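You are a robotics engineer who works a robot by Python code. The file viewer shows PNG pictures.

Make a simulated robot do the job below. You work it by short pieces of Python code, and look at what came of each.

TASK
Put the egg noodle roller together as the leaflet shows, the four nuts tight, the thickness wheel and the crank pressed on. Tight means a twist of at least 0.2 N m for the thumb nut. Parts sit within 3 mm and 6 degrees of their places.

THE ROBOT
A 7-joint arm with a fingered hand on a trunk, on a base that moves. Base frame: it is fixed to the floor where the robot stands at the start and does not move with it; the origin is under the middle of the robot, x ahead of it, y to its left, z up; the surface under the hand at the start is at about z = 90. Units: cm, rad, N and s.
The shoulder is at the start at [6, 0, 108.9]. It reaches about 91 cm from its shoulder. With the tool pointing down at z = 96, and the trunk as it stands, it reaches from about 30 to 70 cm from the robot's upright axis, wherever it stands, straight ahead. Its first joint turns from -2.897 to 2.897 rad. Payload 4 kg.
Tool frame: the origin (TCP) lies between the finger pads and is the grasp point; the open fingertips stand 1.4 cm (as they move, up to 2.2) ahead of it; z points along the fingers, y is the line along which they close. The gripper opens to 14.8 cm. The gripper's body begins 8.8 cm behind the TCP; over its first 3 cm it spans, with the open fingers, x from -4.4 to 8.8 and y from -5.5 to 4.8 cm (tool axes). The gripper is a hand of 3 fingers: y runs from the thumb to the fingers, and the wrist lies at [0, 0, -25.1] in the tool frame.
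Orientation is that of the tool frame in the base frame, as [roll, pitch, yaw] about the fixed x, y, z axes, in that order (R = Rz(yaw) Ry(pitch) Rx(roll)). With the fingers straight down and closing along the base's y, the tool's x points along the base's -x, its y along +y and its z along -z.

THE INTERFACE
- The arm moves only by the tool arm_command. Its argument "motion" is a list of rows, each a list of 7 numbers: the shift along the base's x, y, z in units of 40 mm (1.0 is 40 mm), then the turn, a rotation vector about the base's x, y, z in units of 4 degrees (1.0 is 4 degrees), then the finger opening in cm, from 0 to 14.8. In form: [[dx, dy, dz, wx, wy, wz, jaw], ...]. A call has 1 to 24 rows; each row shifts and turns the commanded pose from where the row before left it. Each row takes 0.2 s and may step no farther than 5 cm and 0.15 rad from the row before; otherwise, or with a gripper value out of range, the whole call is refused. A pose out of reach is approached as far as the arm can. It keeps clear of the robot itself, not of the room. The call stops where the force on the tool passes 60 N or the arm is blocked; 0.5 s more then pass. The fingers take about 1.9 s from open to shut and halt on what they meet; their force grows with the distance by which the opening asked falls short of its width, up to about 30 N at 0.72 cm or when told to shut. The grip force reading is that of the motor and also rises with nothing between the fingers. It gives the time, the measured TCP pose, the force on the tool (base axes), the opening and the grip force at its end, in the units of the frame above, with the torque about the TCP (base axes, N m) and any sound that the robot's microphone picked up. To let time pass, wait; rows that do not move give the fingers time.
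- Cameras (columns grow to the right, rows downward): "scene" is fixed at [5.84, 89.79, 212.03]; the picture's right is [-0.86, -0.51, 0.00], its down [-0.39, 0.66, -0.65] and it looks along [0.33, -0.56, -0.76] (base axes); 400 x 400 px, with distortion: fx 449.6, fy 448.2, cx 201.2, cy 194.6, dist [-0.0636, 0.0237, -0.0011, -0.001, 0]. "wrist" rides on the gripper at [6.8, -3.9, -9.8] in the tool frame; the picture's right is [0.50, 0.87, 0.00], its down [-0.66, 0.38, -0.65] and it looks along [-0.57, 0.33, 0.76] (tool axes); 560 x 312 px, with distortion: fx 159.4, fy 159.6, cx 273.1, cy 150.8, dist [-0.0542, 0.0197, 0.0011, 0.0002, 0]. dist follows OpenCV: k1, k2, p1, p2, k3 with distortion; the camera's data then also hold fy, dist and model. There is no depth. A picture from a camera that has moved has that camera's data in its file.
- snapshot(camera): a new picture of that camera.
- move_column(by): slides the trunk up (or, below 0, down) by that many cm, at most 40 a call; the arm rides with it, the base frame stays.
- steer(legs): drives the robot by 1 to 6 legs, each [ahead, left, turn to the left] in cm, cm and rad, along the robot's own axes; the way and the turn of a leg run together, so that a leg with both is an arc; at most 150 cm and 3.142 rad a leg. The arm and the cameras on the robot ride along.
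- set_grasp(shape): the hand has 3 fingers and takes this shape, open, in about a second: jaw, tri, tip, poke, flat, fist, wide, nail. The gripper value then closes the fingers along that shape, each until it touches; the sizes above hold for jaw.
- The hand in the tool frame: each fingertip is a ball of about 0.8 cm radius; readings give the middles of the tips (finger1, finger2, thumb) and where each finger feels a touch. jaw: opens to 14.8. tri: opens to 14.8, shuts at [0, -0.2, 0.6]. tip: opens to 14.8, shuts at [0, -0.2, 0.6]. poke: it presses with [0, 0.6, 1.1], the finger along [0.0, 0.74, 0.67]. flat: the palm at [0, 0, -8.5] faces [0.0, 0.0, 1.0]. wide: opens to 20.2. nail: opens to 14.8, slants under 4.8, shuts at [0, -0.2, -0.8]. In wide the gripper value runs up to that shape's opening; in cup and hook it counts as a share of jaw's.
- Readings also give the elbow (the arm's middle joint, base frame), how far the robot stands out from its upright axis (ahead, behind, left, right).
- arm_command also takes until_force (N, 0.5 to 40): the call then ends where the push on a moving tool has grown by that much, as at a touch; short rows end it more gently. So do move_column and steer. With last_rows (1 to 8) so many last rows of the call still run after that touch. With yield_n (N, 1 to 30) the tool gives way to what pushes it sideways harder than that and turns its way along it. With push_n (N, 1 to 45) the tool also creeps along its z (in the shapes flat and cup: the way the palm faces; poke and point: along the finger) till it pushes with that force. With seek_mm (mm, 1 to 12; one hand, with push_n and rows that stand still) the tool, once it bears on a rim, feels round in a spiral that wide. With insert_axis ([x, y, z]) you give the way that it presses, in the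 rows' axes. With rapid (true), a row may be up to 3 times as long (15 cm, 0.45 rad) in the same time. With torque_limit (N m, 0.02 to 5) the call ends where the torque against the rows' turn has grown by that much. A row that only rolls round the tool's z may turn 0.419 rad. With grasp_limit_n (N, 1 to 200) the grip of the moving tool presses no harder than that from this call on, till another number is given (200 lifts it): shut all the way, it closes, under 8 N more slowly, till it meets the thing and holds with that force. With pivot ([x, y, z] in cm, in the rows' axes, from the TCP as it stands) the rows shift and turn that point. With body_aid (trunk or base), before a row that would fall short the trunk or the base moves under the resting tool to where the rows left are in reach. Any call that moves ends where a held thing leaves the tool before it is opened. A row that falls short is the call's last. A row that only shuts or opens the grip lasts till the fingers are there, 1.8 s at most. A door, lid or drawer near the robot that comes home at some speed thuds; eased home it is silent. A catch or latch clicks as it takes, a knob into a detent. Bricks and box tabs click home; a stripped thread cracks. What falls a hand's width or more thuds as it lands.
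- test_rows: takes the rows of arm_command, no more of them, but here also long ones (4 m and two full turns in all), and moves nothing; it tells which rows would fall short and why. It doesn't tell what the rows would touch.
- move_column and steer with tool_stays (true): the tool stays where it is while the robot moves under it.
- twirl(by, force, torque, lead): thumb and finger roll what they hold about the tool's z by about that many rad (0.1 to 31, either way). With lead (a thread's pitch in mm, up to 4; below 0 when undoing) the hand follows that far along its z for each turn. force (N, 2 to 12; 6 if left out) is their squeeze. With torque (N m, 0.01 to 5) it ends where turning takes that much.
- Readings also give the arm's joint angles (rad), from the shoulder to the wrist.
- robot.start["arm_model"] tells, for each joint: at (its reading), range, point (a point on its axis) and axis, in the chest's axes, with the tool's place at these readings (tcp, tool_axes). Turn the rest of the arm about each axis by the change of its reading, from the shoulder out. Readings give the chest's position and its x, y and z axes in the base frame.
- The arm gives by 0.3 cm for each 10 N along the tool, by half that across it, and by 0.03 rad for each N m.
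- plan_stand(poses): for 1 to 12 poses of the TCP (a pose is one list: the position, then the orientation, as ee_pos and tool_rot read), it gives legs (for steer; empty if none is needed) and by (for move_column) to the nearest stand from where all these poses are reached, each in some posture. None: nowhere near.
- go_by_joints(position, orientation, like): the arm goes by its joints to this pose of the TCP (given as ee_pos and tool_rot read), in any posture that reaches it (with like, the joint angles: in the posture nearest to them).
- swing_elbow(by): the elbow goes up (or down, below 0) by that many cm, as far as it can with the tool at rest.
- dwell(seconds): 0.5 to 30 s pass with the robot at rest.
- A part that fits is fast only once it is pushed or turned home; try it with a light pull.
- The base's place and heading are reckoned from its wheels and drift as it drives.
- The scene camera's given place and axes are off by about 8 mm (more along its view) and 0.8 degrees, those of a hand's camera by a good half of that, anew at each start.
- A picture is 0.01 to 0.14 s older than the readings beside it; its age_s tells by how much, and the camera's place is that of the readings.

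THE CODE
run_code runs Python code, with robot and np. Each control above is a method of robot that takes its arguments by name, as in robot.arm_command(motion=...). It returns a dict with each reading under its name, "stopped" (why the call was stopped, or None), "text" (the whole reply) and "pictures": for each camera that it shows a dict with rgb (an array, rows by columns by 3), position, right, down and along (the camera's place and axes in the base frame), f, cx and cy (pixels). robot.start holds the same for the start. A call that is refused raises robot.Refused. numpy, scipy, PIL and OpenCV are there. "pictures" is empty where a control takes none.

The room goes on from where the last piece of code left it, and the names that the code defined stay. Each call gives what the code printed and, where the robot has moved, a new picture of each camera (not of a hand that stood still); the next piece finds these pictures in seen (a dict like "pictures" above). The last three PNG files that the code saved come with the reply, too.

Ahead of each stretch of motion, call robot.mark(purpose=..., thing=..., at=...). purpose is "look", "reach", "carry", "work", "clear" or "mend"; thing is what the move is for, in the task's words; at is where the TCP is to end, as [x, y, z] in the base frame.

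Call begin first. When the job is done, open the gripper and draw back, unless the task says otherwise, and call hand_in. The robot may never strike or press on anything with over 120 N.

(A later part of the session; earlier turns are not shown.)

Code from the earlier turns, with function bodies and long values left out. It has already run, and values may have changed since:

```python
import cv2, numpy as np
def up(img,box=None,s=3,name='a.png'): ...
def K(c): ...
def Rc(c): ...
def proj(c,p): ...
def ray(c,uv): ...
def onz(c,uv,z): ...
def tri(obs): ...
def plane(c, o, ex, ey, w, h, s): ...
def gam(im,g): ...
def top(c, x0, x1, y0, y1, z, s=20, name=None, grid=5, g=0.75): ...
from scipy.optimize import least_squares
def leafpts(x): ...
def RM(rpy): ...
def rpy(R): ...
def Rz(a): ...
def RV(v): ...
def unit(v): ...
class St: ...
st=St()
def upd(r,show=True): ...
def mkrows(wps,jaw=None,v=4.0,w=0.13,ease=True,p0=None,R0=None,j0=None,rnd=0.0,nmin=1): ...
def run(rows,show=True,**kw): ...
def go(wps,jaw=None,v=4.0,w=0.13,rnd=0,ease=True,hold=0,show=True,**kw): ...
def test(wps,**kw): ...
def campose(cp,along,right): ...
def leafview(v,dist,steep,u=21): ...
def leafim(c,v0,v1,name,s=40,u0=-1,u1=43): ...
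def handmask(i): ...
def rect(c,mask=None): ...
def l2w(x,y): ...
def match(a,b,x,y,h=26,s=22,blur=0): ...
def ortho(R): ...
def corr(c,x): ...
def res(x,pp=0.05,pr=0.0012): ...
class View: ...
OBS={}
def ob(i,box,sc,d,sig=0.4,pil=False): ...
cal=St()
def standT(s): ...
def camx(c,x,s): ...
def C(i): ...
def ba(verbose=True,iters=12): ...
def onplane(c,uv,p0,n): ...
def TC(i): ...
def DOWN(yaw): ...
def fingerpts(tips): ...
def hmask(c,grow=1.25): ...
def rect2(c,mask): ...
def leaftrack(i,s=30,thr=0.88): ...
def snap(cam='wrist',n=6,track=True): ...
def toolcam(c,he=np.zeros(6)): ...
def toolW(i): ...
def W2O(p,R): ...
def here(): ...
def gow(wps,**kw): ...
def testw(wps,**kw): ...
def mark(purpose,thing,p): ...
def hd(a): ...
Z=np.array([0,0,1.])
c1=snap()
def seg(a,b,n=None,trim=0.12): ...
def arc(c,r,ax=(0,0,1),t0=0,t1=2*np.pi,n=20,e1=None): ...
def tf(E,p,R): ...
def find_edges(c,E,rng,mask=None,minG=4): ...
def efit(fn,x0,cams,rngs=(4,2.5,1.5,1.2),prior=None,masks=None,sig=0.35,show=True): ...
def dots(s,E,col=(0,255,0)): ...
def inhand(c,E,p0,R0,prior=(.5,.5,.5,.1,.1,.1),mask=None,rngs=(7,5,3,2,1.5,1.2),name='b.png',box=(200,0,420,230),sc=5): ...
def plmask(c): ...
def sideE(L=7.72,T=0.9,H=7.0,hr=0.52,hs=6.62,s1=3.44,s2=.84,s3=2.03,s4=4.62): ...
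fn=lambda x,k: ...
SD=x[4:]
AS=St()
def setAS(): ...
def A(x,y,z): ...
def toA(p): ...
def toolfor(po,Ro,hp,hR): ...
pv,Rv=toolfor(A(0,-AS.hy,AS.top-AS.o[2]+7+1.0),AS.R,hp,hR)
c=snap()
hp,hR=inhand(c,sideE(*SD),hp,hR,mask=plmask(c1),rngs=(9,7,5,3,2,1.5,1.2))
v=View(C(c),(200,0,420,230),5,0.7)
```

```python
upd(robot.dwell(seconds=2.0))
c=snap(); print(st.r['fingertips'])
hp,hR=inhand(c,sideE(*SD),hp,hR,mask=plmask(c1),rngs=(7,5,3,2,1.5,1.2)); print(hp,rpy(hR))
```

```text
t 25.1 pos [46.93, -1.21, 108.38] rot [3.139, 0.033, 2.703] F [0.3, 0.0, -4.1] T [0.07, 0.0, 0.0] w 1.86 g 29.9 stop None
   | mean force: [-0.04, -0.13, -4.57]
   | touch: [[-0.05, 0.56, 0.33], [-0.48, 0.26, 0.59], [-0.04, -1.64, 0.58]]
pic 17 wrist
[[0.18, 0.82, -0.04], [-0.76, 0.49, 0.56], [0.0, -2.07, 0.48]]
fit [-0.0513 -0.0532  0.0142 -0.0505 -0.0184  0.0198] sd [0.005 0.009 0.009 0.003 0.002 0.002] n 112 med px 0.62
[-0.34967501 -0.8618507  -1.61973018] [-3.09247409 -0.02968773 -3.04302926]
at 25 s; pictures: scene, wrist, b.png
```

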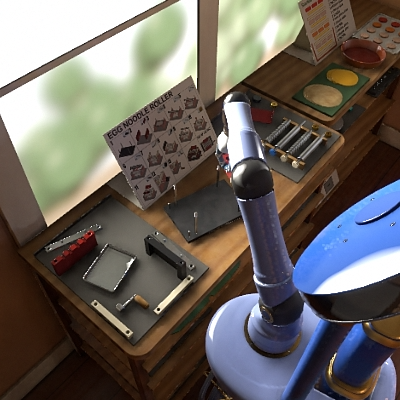

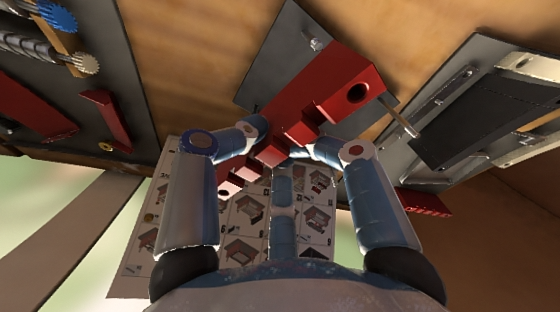

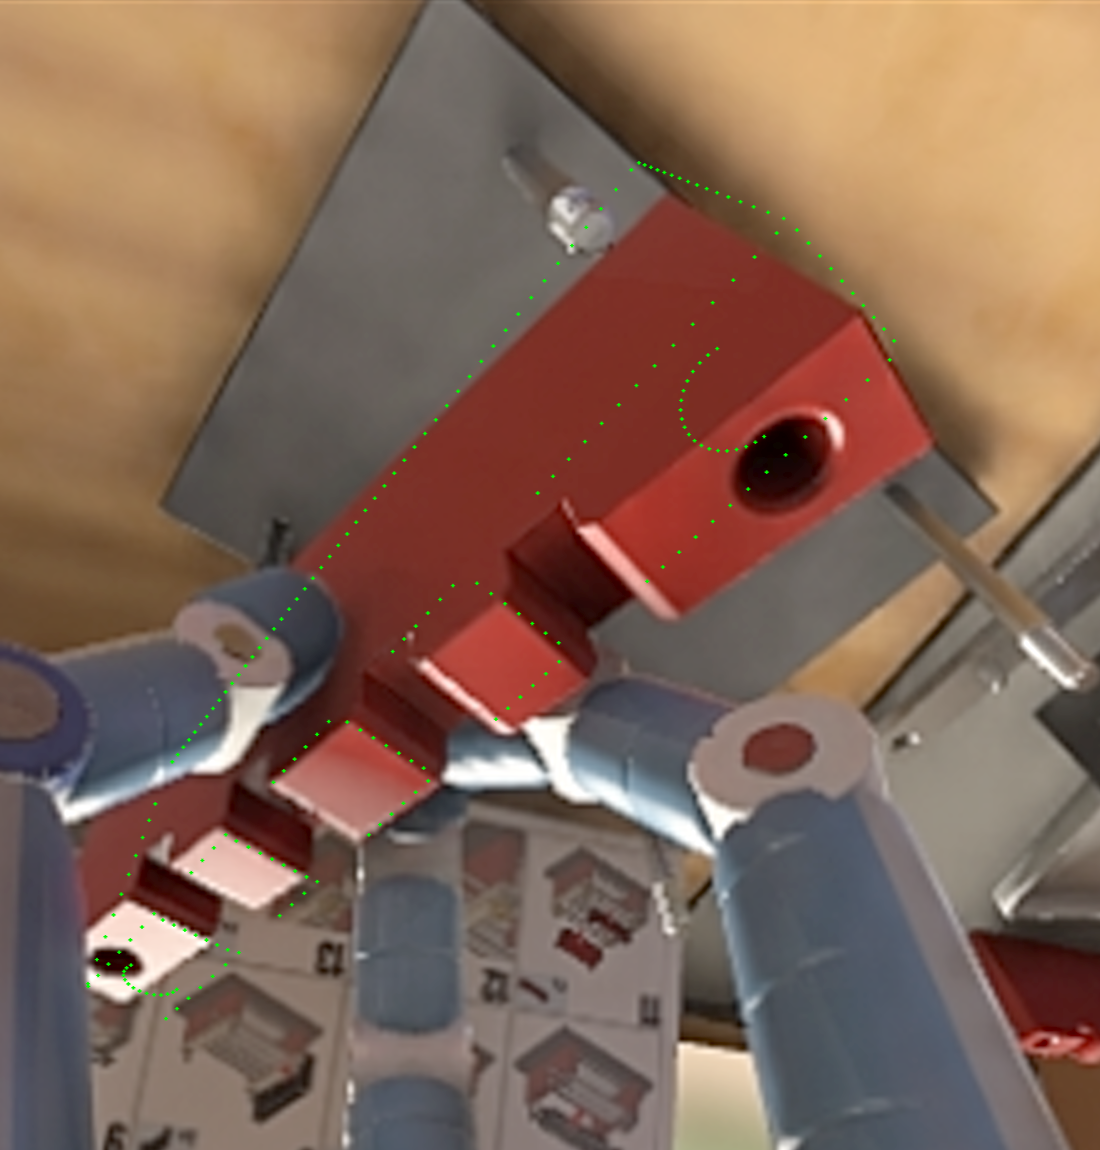

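```python
def pnp(c,pts,uv,p0,R0,prior=(1,1,1,.3,.3,.3)):
    pts=np.array(pts,float);uv=np.array(uv,float)
    f=lambda x:np.r_[(proj(c,pts@(RV(x[3:])@R0).T+p0+x[:3])-uv).ravel()/.5,x/np.array(prior)]
    r=least_squares(f,np.zeros(6)); print('pnp res',(r.fun[:-6]*.5).round(1)); return p0+r.x[:3],RV(r.x[3:])@R0
L_,T_,H_=SD[:3]
uv=np.array([(782,465),(116,962),(860,320),(933,440),(665,197)])/5+[200,0]
hp,hR=pnp(TC(c),[[-6.66,0,0],[6.66,0,0],[-L_,-T_,0],[-L_,T_,0],[-L_,-T_,-H_]],uv,hp,hR)
mk=plmask(0); mk[150:,:218]=1
hp,hR=inhand(c,sideE(*SD),hp,hR,mask=mk,rngs=(3,2,1.5,1.2)); print(hp,rpy(hR))
pv,Rv=toolfor(A(0,-AS.hy,AS.top-AS.o[2]+7+1.0),AS.R,hp,hR); print(pv,rpy(Rv))
```

```text
pnp res [ 0.3  0.4  0.1 -0.   0.1 -0.7 -0.5  0.4  0.  -0. ]
fit [ 0.0109 -0.0525 -0.0552 -0.001   0.006  -0.0019] sd [0.004 0.006 0.007 0.001 0.001 0.001] n 182 med px 0.18
[-0.44840754 -0.74922206 -1.55344931] [ 3.1076893  -0.03281516 -2.90989815]
[ 46.27456028  -1.07004419 108.52800138] [3.11610829 0.03970828 2.87903973]
at 25 s; pictures: b.png
```

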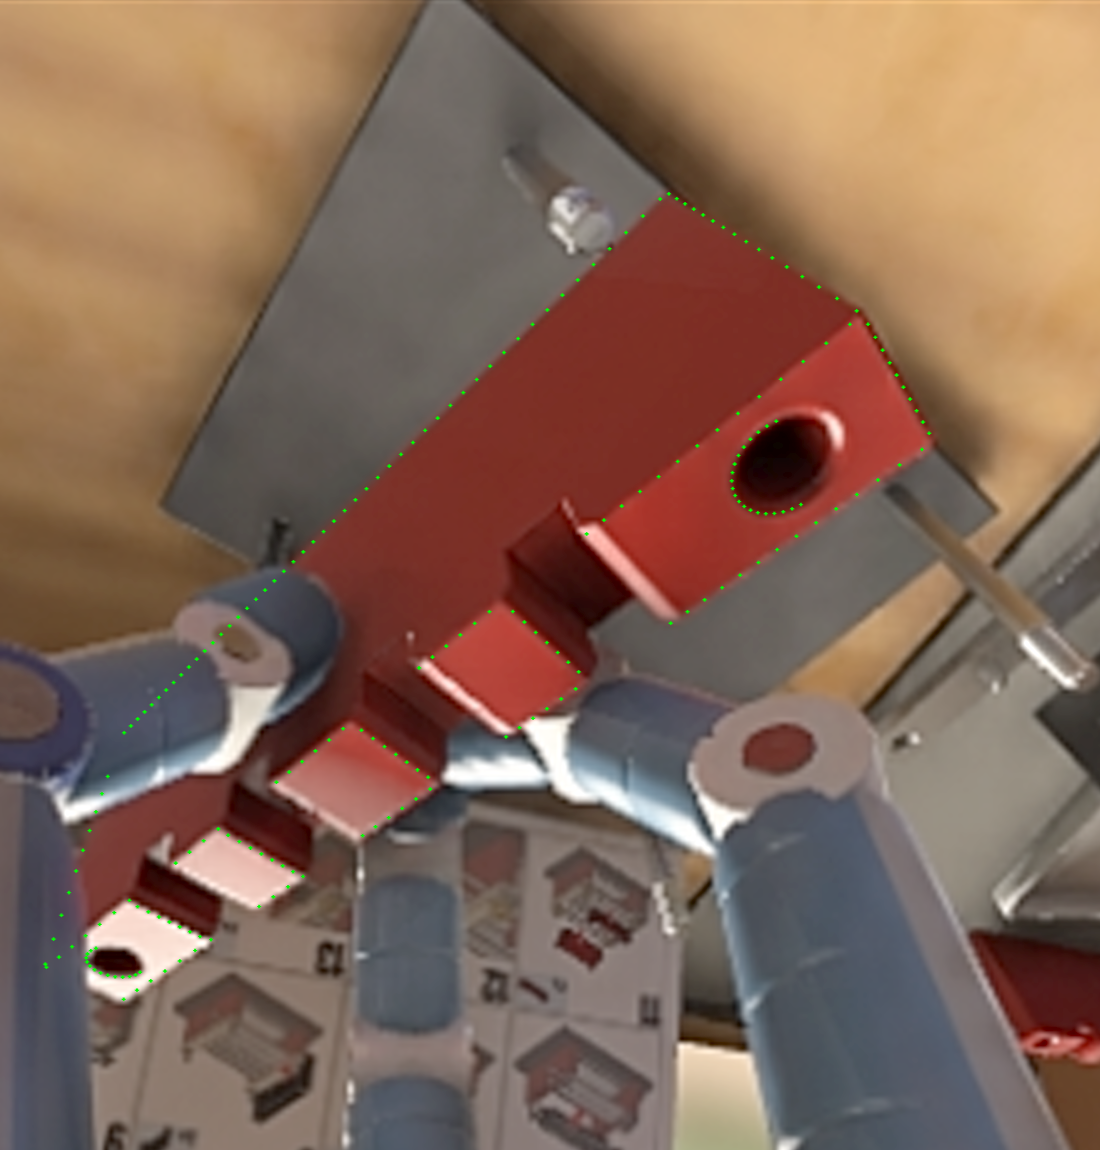

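```python
ob(17,(200,0),5,dict(FR_t=(591,231),FR_b=(516,160),FL_t=(1078,674),FL_b=(894,490),cBR=(161,506),cFL=(998,510),BR_b=(277,526)),0.35)
leaftrack(17); ba(['FR_t','FL_t','BR_t','FR_b','BR_b']); setAS()
pv,Rv=toolfor(A(0,-AS.hy,AS.top-AS.o[2]+7+1.0),AS.R,hp,hR)
gow([(pv,Rv)],v=2.5,hold=2,grasp_limit_n=14)
c=snap(); print(st.r['fingertips'])
hp,hR=inhand(c,sideE(*SD),hp,hR,mask=mk,rngs=(9,7,5,3,2,1.5,1.2)); print(hp,rpy(hR))
```

```text
leaf 17 8 [-0.05  0.12]
he [-0.6158  0.0483 -0.1203 -0.0053 -0.0066 -0.0075] sd [0.0352 0.0445 0.0472 0.0009 0.001  0.0009]
sc [0.514  0.7273 0.2646 0.0015 0.0124 0.0005] chi 159.8 914 prior 40.7 tips [ 2.7  1.3 -1.3  0.4 -0.3 -0.9  0.1  0.  -0.3  1.8  0.4 -1.3]
{1: array([-0.3138, -0.0475, -0.0001])}
BR_b [52.29 -5.06 91.56] [0.06 0.05 0.08] 2:-0.3,0.4 1:0.3,-0.5 0:0.2,0.2 7:-0.7,0.2 15:0.6,-0.2 17:0.4,0.2
BR_t [ 52.3   -5.05 102.07] [0.06 0.05 0.07] 2:0.8,0.3 0:0.2,0.2 7:-0.2,0.4
FL_t [ 48.69  16.19 102.06] [0.07 0.07 0.07] 2:-0.4,0.2 1:0.3,-0.2 0:0.2,-0.0 15:0.3,-0.3 17:0.5,0.3
FR_b [40.64  1.22 91.55] [0.06 0.06 0.08] 1:0.1,-0.7 0:-0.5,0.4 15:-0.2,0.3 17:0.1,-0.3
FR_t [ 40.64   1.22 102.06] [0.06 0.06 0.07] 1:0.5,0.2 0:0.1,0.3 15:0.2,-0.5 17:-0.5,-0.3
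AS [50.495  5.571 91.545] -0.4936 hx 6.617 hy 8.497 top 102.06
t 26.4 pos [46.58, -1.07, 108.68] rot [3.115, 0.043, 2.879] F [-0.4, 0.3, -5.1] T [0.08, 0.01, -0.01] w 1.87 g 14.6 stop None
   | mean force: [-0.16, 0.12, -4.3]
   | touch: [[0.25, 0.43, 0.28], [-0.33, 0.19, 0.67], [-0.11, -1.73, 0.61]]
   | joints allow a turn about the tool's z of: [5.934, -0.698]
pic 18 wrist
[[0.51, 0.66, -0.03], [-0.52, 0.51, 0.63], [-0.04, -2.18, 0.65]]
fit [ 0.1723 -0.0549  0.0261 -0.0169 -0.0337 -0.07  ] sd [0.004 0.008 0.008 0.002 0.001 0.001] n 143 med px 0.33
[-0.27610842 -0.80408988 -1.52735883] [ 3.13082534 -0.00303829 -2.98033437]
at 26 s; pictures: scene, wrist, b.png
```

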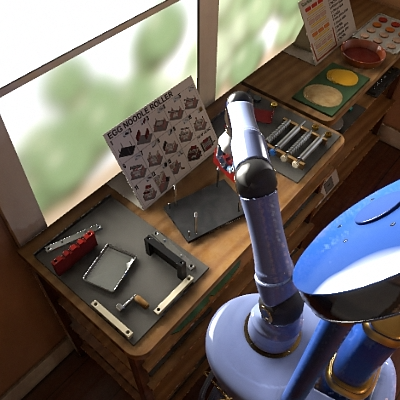

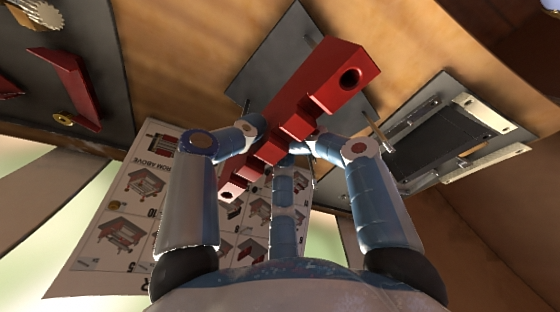

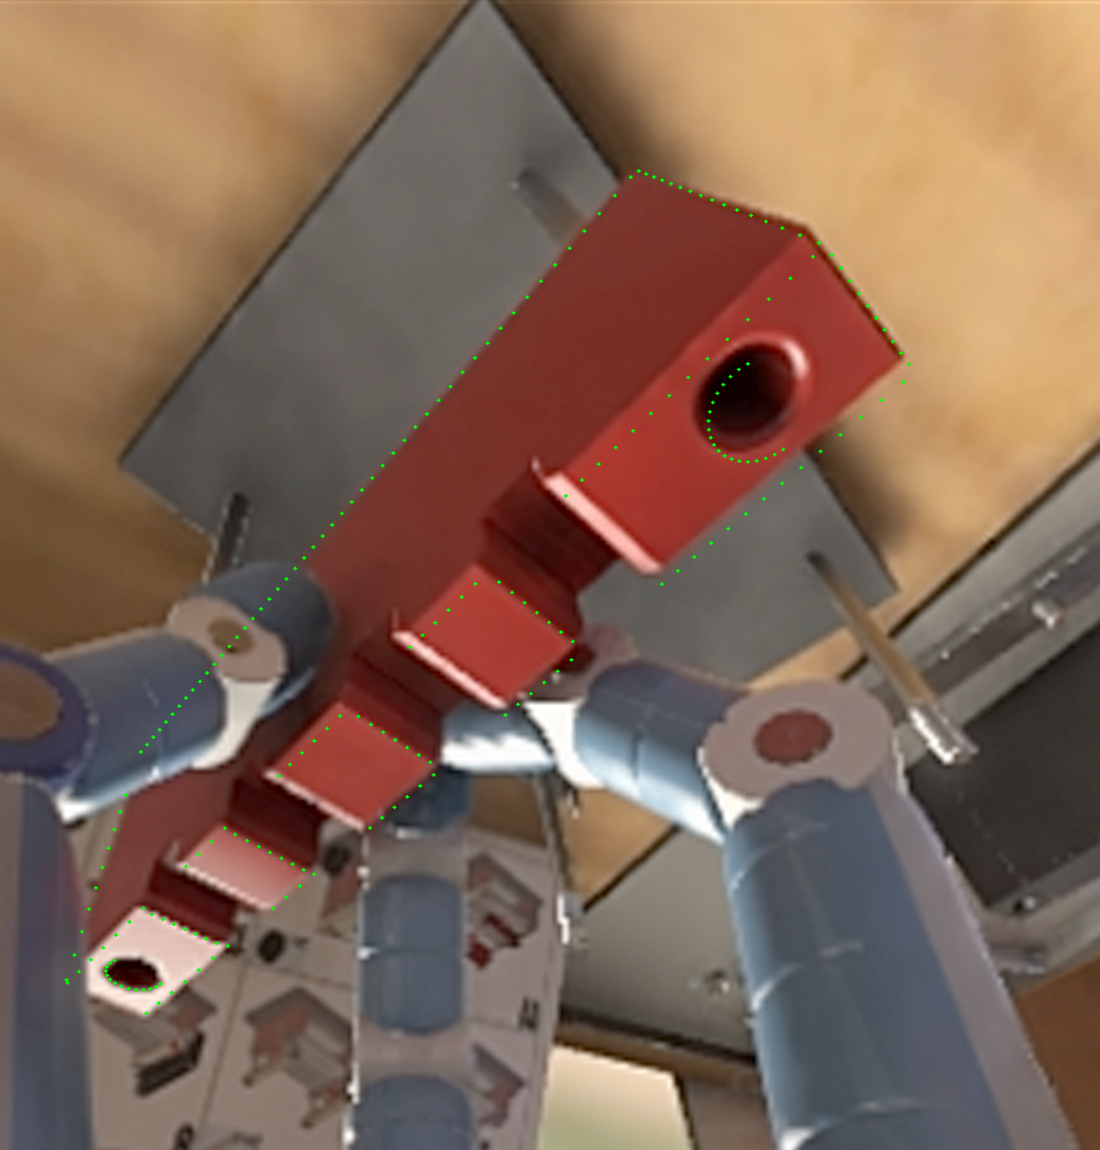

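```python
def escore(c,E,mask):
    u=proj(c,E[:,:3]); q,n,ok=find_edges(c,E,1.5,mask); d=np.abs(((u-q)*n).sum(1)); return (np.exp(-(d/.6)**2)*ok).sum()
def inhand2(c,E,p0,R0,mask=None,sp=(.15,.15,.05,.02,.02,.05),N=14,**kw):
    rs=np.random.RandomState(0); best=None; tc=TC(c)
    for i in range(N):
        d=rs.randn(6)*sp*(i>0); p,R=p0+d[:3],RV(d[3:])@R0
        fn=lambda x,k:tf(E,p+x[:3],RV(x[3:])@R)
        x=efit(fn,np.zeros(6),[tc],masks=[mask],rngs=(6,6,4,3,2,1.5),prior=(.5,.5,.3,.1,.1,.1),show=False)
        s=escore(tc,fn(x,0),mask)
        if best is None or s>best[0]: best=(s,p+x[:3],RV(x[3:])@R)
    print('score',round(best[0],1),len(E))
    return inhand(c,E,best[1],best[2],mask=mask,rngs=(1.5,1.2),**kw)
hp,hR=inhand2(c,sideE(*SD),hp,hR,mask=mk); print(hp,rpy(hR))
ob(18,(200,0),5,dict(FR_b=(527,182),FL_b=(818,562),FL_t=(958,748),cBR=(119,465),cFL=(897,592),BR_b=(238,502)),0.35)
leaftrack(18); ba(['FR_b','FL_b','FL_t','BR_b','cBR','cFL']); setAS()
def objW(i,hp,hR): pt,Rt=toolW(i); return pt+Rt@hp,Rt@hR
po,Ro=objW(18,hp,hR)
for s in(-1,1): print(toA(po+Ro@[s*6.62,0,-6.95]).round(2),toA(po+Ro@[s*6.62,0,0]).round(2))
```

```text
score 156.9 222
fit [ 0.      0.0002 -0.0001  0.     -0.      0.    ] sd [0.003 0.005 0.007 0.001 0.001 0.001] n 192 med px 0.2
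[-0.25971233 -0.92926179 -1.53564757] [-3.12527718 -0.00045417 -2.99283134]
leaf 18 21 [0.07 0.  ]
he [-0.6164  0.0486 -0.1229 -0.0052 -0.0066 -0.0074] sd [0.0351 0.0441 0.0468 0.0009 0.001  0.0009]
sc [0.4674 0.726  0.2895 0.0015 0.0127 0.0003] chi 336.2 968 prior 40.6 tips [ 2.7  1.3 -1.3  0.4 -0.3 -0.9  0.1  0.  -0.4  1.8  0.4 -1.3]
{1: array([-0.3045, -0.06  ,  0.0004])}
cBR [52.06 -9.3  91.55] [0.07 0.05 0.08] 2:-0.3,-0.5 1:-0.4,0.5 0:0.0,0.0 7:0.5,-2.2 15:0.0,0.3 17:0.1,1.0 18:-0.0,0.2
BR_b [52.29 -5.06 91.58] [0.06 0.05 0.08] 2:-0.3,0.5 1:0.3,-0.4 0:0.2,0.1 7:-0.7,0.3 15:0.6,-0.2 17:0.4,0.2 18:0.0,-0.1
FL_b [48.67 16.22 91.6 ] [0.07 0.06 0.08] 2:-0.6,0.0 1:-0.0,-0.4 0:-0.5,-0.6 7:-0.5,-0.3 17:-0.5,0.5 18:-0.9,-0.8
FL_t [ 48.69  16.2  102.04] [0.07 0.06 0.07] 2:-0.5,0.2 1:0.3,-0.2 0:0.2,0.1 15:0.4,-0.4 17:0.5,0.2 18:-0.0,0.3
FR_b [40.65  1.2  91.57] [0.06 0.06 0.07] 1:-0.0,-0.7 0:-0.5,0.4 15:-0.2,0.3 17:0.0,-0.3 18:0.4,0.0
cFL [48.94 20.37 91.56] [0.08 0.08 0.08] 1:0.1,0.0 0:0.1,-0.2 15:0.1,0.2 17:-0.1,0.4 18:0.3,-0.5
AS [50.496  5.572 91.57 ] -0.4927 hx 6.613 hy 8.507 top 102.05
[-6.48 -8.94 11.34] [-6.72 -9.31 18.28]
[ 6.7  -7.84 11.85] [ 6.47 -8.21 18.78]
at 26 s; pictures: b.png
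```

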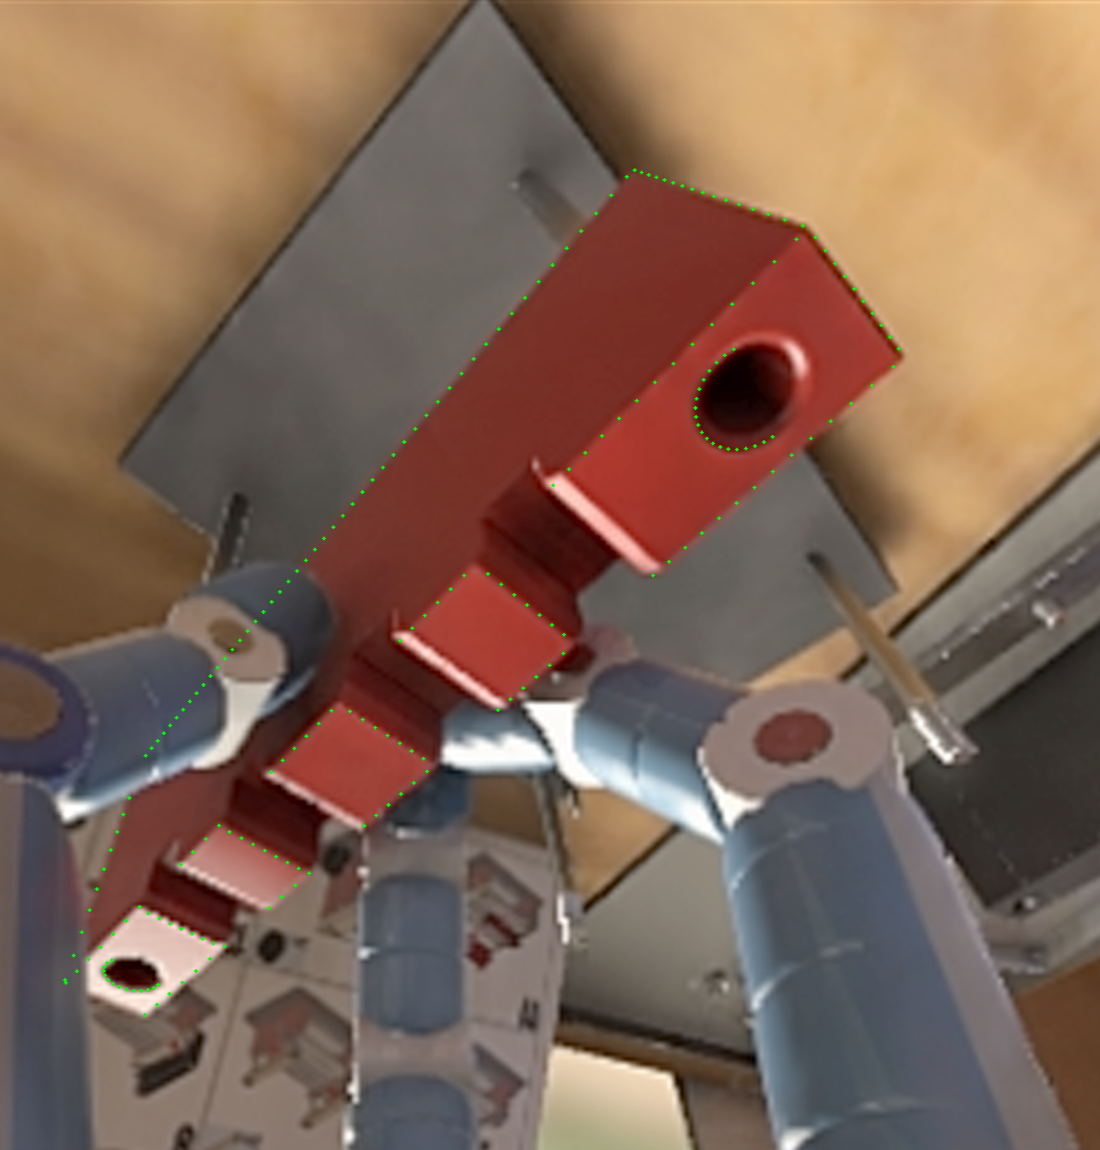

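```python
OBS['cBR'].pop(7,None)
def prune(th=0.9):
    k=0
    for n in OBS:
        if n[0]=='L' and n in cal.X:
            for i in list(OBS[n]):
                if np.linalg.norm(proj(C(i),cal.X[n])-OBS[n][i][0])>th and len(OBS[n])>2: OBS[n].pop(i); k+=1
    print('pruned',k)
prune(); ba(False); setAS()
def sync(i): st.p,st.R=W2O(*toolW(i))
sync(18)
pv,Rv=toolfor(A(0,-AS.hy,AS.top-AS.o[2]+7+0.45),AS.R,hp,hR)
gow([(pv,Rv)],v=2.5)
c=snap(); print(st.r['fingertips']); leaftrack(c['id']); ba(False)
hp,hR=inhand2(c,sideE(*SD),hp,hR,mask=mk,N=5); print(hp,rpy(hR))
po,Ro=objW(c['id'],hp,hR)
for s in(-1,1): print(toA(po+Ro@[s*6.62,0,-6.95]).round(2),toA(po+Ro@[s*6.62,0,0]).round(2))
```

```text
pruned 2
he [-0.6209  0.0476 -0.1289 -0.0051 -0.0063 -0.0071] sd [0.0351 0.0441 0.0468 0.0009 0.001  0.0009]
sc [0.4598 0.6035 0.2807 0.0008 0.0129 0.    ] chi 165.9 962 prior 39.9 tips [ 2.7  1.4 -1.4  0.4 -0.3 -0.9  0.1  0.1 -0.4  1.8  0.4 -1.3]
{1: array([-0.3105, -0.063 ,  0.0005])}
AS [50.48   5.567 91.605] -0.4927 hx 6.613 hy 8.505 top 102.06
t 27.1 pos [46.81, -0.89, 107.96] rot [-3.123, -0.004, 2.798] F [-0.3, 0.0, -4.0] T [0.0, -0.03, 0.02] w 1.89 g 13.8 stop None
   | touch: [[0.39, 0.36, 0.21], [-0.24, 0.16, 0.63], [-0.11, -1.76, 0.67]]
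   | joints allow a turn about the tool's z of: [5.76, -0.873]
pic 19 wrist
[[0.62, 0.64, -0.14], [-0.52, 0.51, 0.63], [-0.04, -2.18, 0.65]]
leaf 19 16 [0.21 0.02]
he [-0.6211  0.047  -0.1315 -0.005  -0.0063 -0.0073] sd [0.0349 0.0439 0.0466 0.0009 0.0009 0.0009]
sc [ 0.4705  0.602   0.2512  0.0007  0.0129 -0.0002] chi 180.5 994 prior 45.2 tips [ 2.7  1.4 -1.4  0.5 -0.3 -0.9  0.1  0.1 -0.4  1.8  0.4 -1.3]
{1: array([-0.3148, -0.0506,  0.0009])}
score 155.1 222
fit [-0.      0.0001 -0.      0.      0.     -0.    ] sd [0.003 0.005 0.007 0.001 0.001 0.001] n 195 med px 0.24
[-0.22013149 -0.93675208 -1.52734503] [-3.11683596  0.00511129 -3.01245278]
[-6.59 -8.6  10.87] [-6.62 -8.63 17.82]
[ 6.65 -8.32 10.94] [ 6.61 -8.35 17.89]
at 27 s; pictures: scene, wrist, b.png
```

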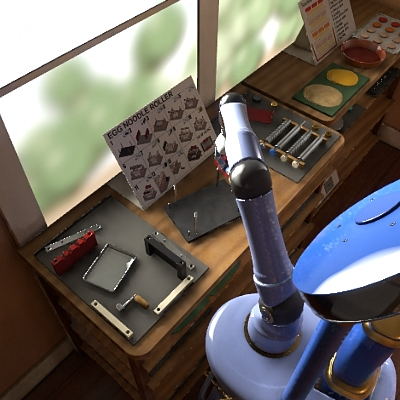

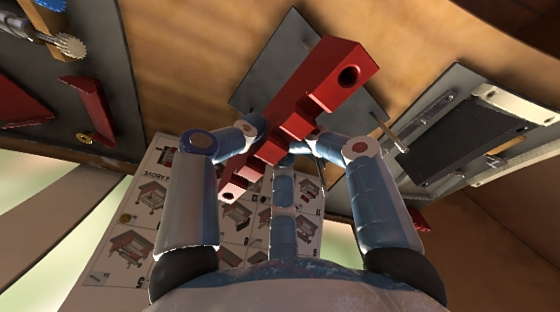

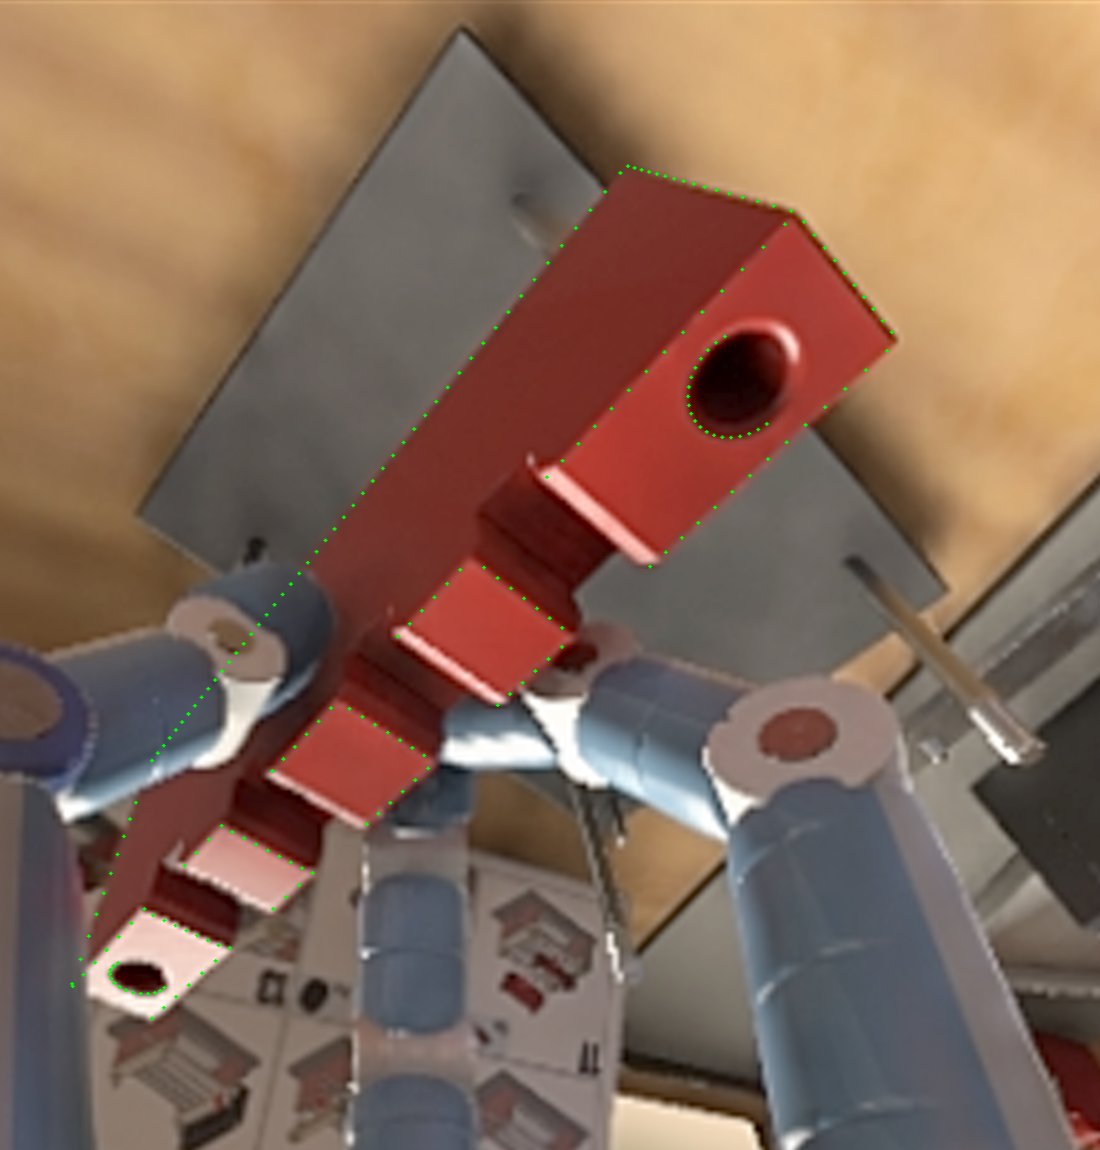

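```python
sync(19); setAS()
pv,Rv=toolfor(A(0,-AS.hy,AS.top-AS.o[2]+7+0.2),AS.R,hp+[.015,0,0],RV([0,0,-.009])@hR)
rows=mkrows([W2O(pv,Rv)],v=2.5)+[[0,0,-.4/4,0,0,0,0]]*5
r=run(rows,until_force=5)
c=snap(); print(st.r['fingertips'])
hp,hR=inhand2(c,sideE(*SD),hp,hR,mask=mk,N=5); print(hp,rpy(hR))
po,Ro=objW(c['id'],hp,hR)
for s in(-1,1): print(toA(po+Ro@[s*6.62,0,-6.95]).round(2),toA(po+Ro@[s*6.62,0,0]).round(2))
```

```text
AS [50.472  5.566 91.6  ] -0.4925 hx 6.614 hy 8.506 top 102.05
t 28.6 pos [46.87, -0.9, 107.04] rot [-3.118, -0.01, 2.769] F [1.5, -0.5, -4.9] T [0.04, -0.02, 0.02] w 1.91 g 14.5 stop stopped in row 5: the force on the tool changed by as much as was asked; the commanded pose now lies on the row's line, as far along as the tool got
   | touch: [[0.38, 0.42, 0.26], [-0.3, 0.12, 0.62], [-0.1, -1.74, 0.6]]
   | joints allow a turn about the tool's z of: [5.76, -0.873]
   | stopped in row 5: the force on the tool changed by as much as was asked; the commanded pose now lies on the row's line, as far along as the tool got
pic 20 wrist
[[0.62, 0.64, -0.14], [-0.52, 0.51, 0.63], [-0.04, -2.18, 0.65]]
score 159.0 222
fit [ 0.0001 -0.0003  0.0002  0.     -0.      0.    ] sd [0.003 0.005 0.007 0.001 0.001 0.001] n 195 med px 0.22
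[-0.17274957 -0.93537044 -1.52826955] [-3.11399985  0.02752097 -3.01787281]
[-6.69 -8.39  9.81] [-6.83 -8.41 16.75]
[ 6.55 -8.44 10.06] [ 6.41 -8.45 17.01]
at 29 s; pictures: scene, wrist, b.png
```

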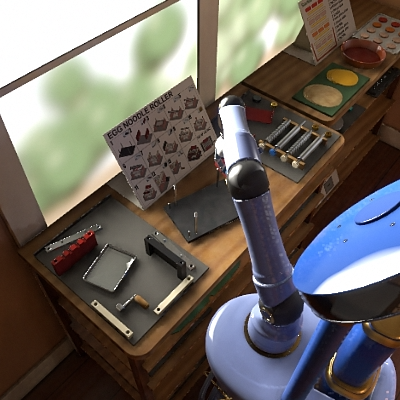

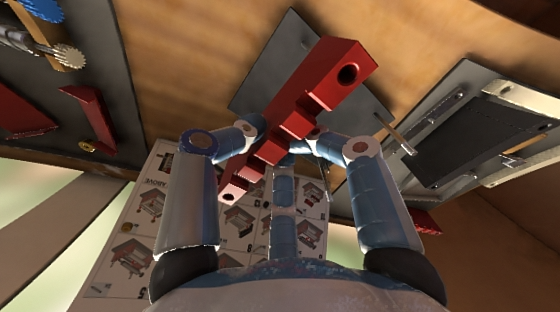

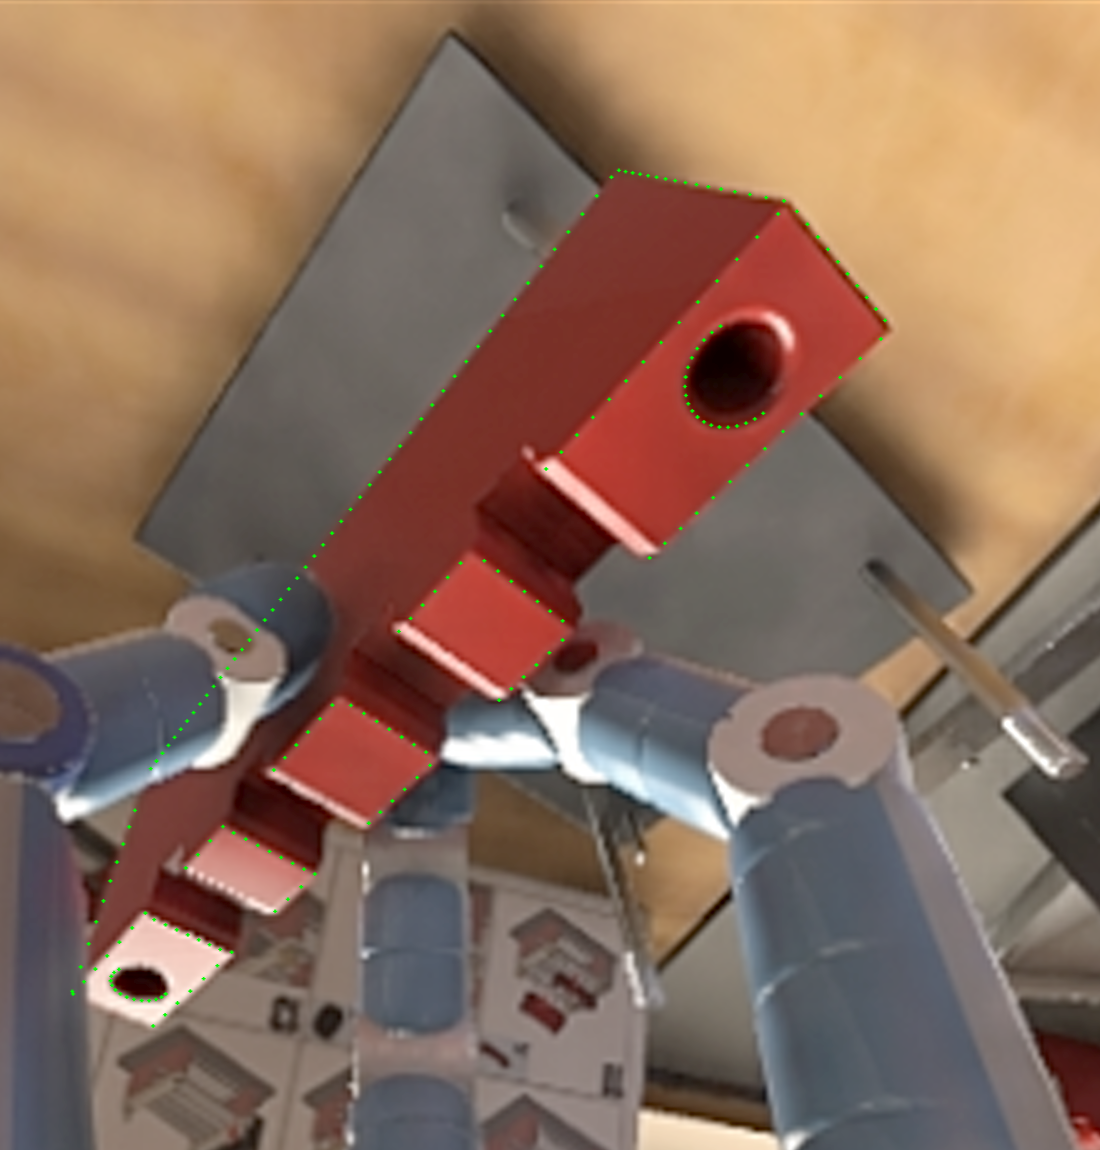

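```python
sync(20)
pv,Rv=toolfor(A(0,-AS.hy+.02,15.9),AS.R,hp,hR)
rows=mkrows([W2O(pv,Rv)],v=1)+[[0,0,-.5/4,0,0,0,0]]*20
r=run(rows,until_force=9)
c=snap(); print(st.r['fingertips'])
hp,hR=inhand2(c,sideE(*SD),hp,hR,mask=mk,N=5); print(hp,rpy(hR))
po,Ro=objW(c['id'],hp,hR)
for s in(-1,1): print(toA(po+Ro@[s*6.62,0,-6.95]).round(2),toA(po+Ro@[s*6.62,0,0]).round(2))
```

```text
t 33.7 pos [46.99, -0.83, 96.73] rot [-3.117, -0.028, 2.768] F [2.5, 0.6, -1.0] T [0.0, -0.01, 0.02] w 1.85 g 14.0 stop stopped in row 21: the force on the tool changed by as much as was asked; the commanded pose now lies on the row's line, as far along as the tool got
   | touch: [[0.42, 0.28, 0.17], [-0.36, 0.22, 0.58], [-0.13, -1.67, 0.58]]
   | joints allow a turn about the tool's z of: [5.76, -1.745]
   | stopped in row 21: the force on the tool changed by as much as was asked; the commanded pose now lies on the row's line, as far along as the tool got
pic 21 wrist
[[0.62, 0.64, -0.14], [-0.5, 0.59, 0.61], [-0.04, -2.18, 0.65]]
score 134.5 222
fit [ 0.0002 -0.0004  0.0001 -0.0001  0.0001 -0.    ] sd [0.004 0.005 0.008 0.001 0.001 0.001] n 193 med px 0.27
[-0.22718793 -0.89672792 -1.46539   ] [-3.11781776  0.0227333  -3.02720149]
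[-6.6  -8.55 -0.37] [-6.59 -8.54  6.58]
[ 6.64 -8.48 -0.38] [ 6.65 -8.47  6.57]
at 34 s; pictures: scene, wrist, b.png
```

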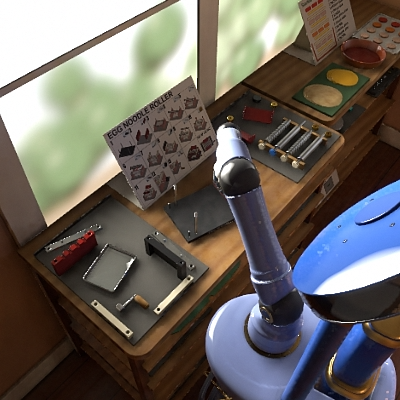

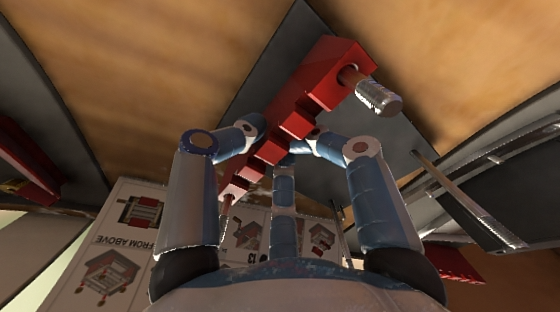

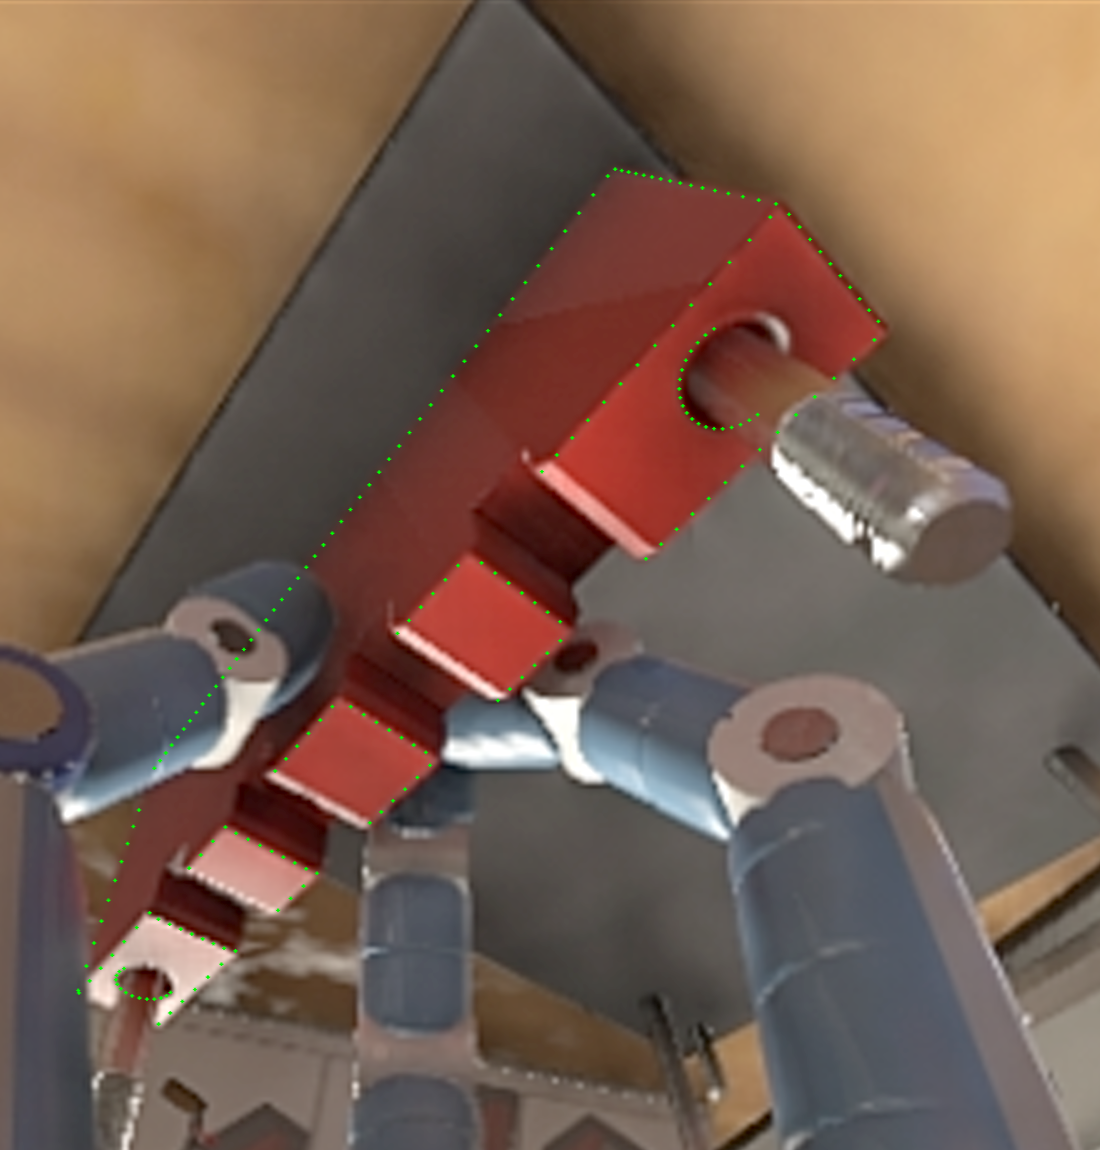

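```python
ob(21,(200,0),5,dict(FR_t=(960,543)),0.5)
SH=6.62
p,R=here()
mark('clear','side plate',p+8*Z)
run([[0]*6+[4.6]])
aB=1.391; cB=cal.X['sBr']+6.62*hd(aB); RB=DOWN(aB); gB=cB+0.5*RB[:,1]-1.6*Z
mark('reach','second side plate',gB)
Rmid=DOWN(2.2)
testw([(p+9*Z,None),(gB+5*Z,RB),(gB,RB)])
gow([(p+9.5*Z,None),((62,22,108),Rmid),(gB+[-1,-1,9],RB),(gB+5*Z,RB)],rnd=3,v=4.3)
c=snap(); s=snap('scene'); leaftrack(c['id'])
top(C(c),70,90,27,55,97.27,45,'a.png',1)
View(C(c),(200,0,420,230),5,0.7).dots(tf(sideE(*SD),cB,Rz(aB+np.pi))).ticks().save('b.png')
```

```text
t 35.3 pos [46.79, -0.89, 96.7] rot [-3.117, -0.028, 2.768] F [-0.2, 0.0, -0.5] T [-0.01, 0.01, -0.01] w 4.63 g 0.1 stop None
   | mean force: [0.92, 0.3, 0.2]
   | joints allow a turn about the tool's z of: [5.76, -1.745]
every row is in reach
fingertips at the last pose, as now bent (base frame): [[79.0, 45.6, 95.2], [78.0, 40.2, 95.1], [73.9, 43.7, 95.1]]
t 39.4 pos [76.82, 43.02, 100.63] rot [3.137, -0.001, 1.389] F [-0.4, -0.6, 0.1] T [0.01, 0.01, 0.0] w 4.62 g 0.1 stop None
   | joints allow a turn about the tool's z of: [2.793, -3.142]
pic 22 wrist
pic 23 scene
leaf 22 0 None
at 39 s; pictures: scene, wrist, a.png, b.png
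```

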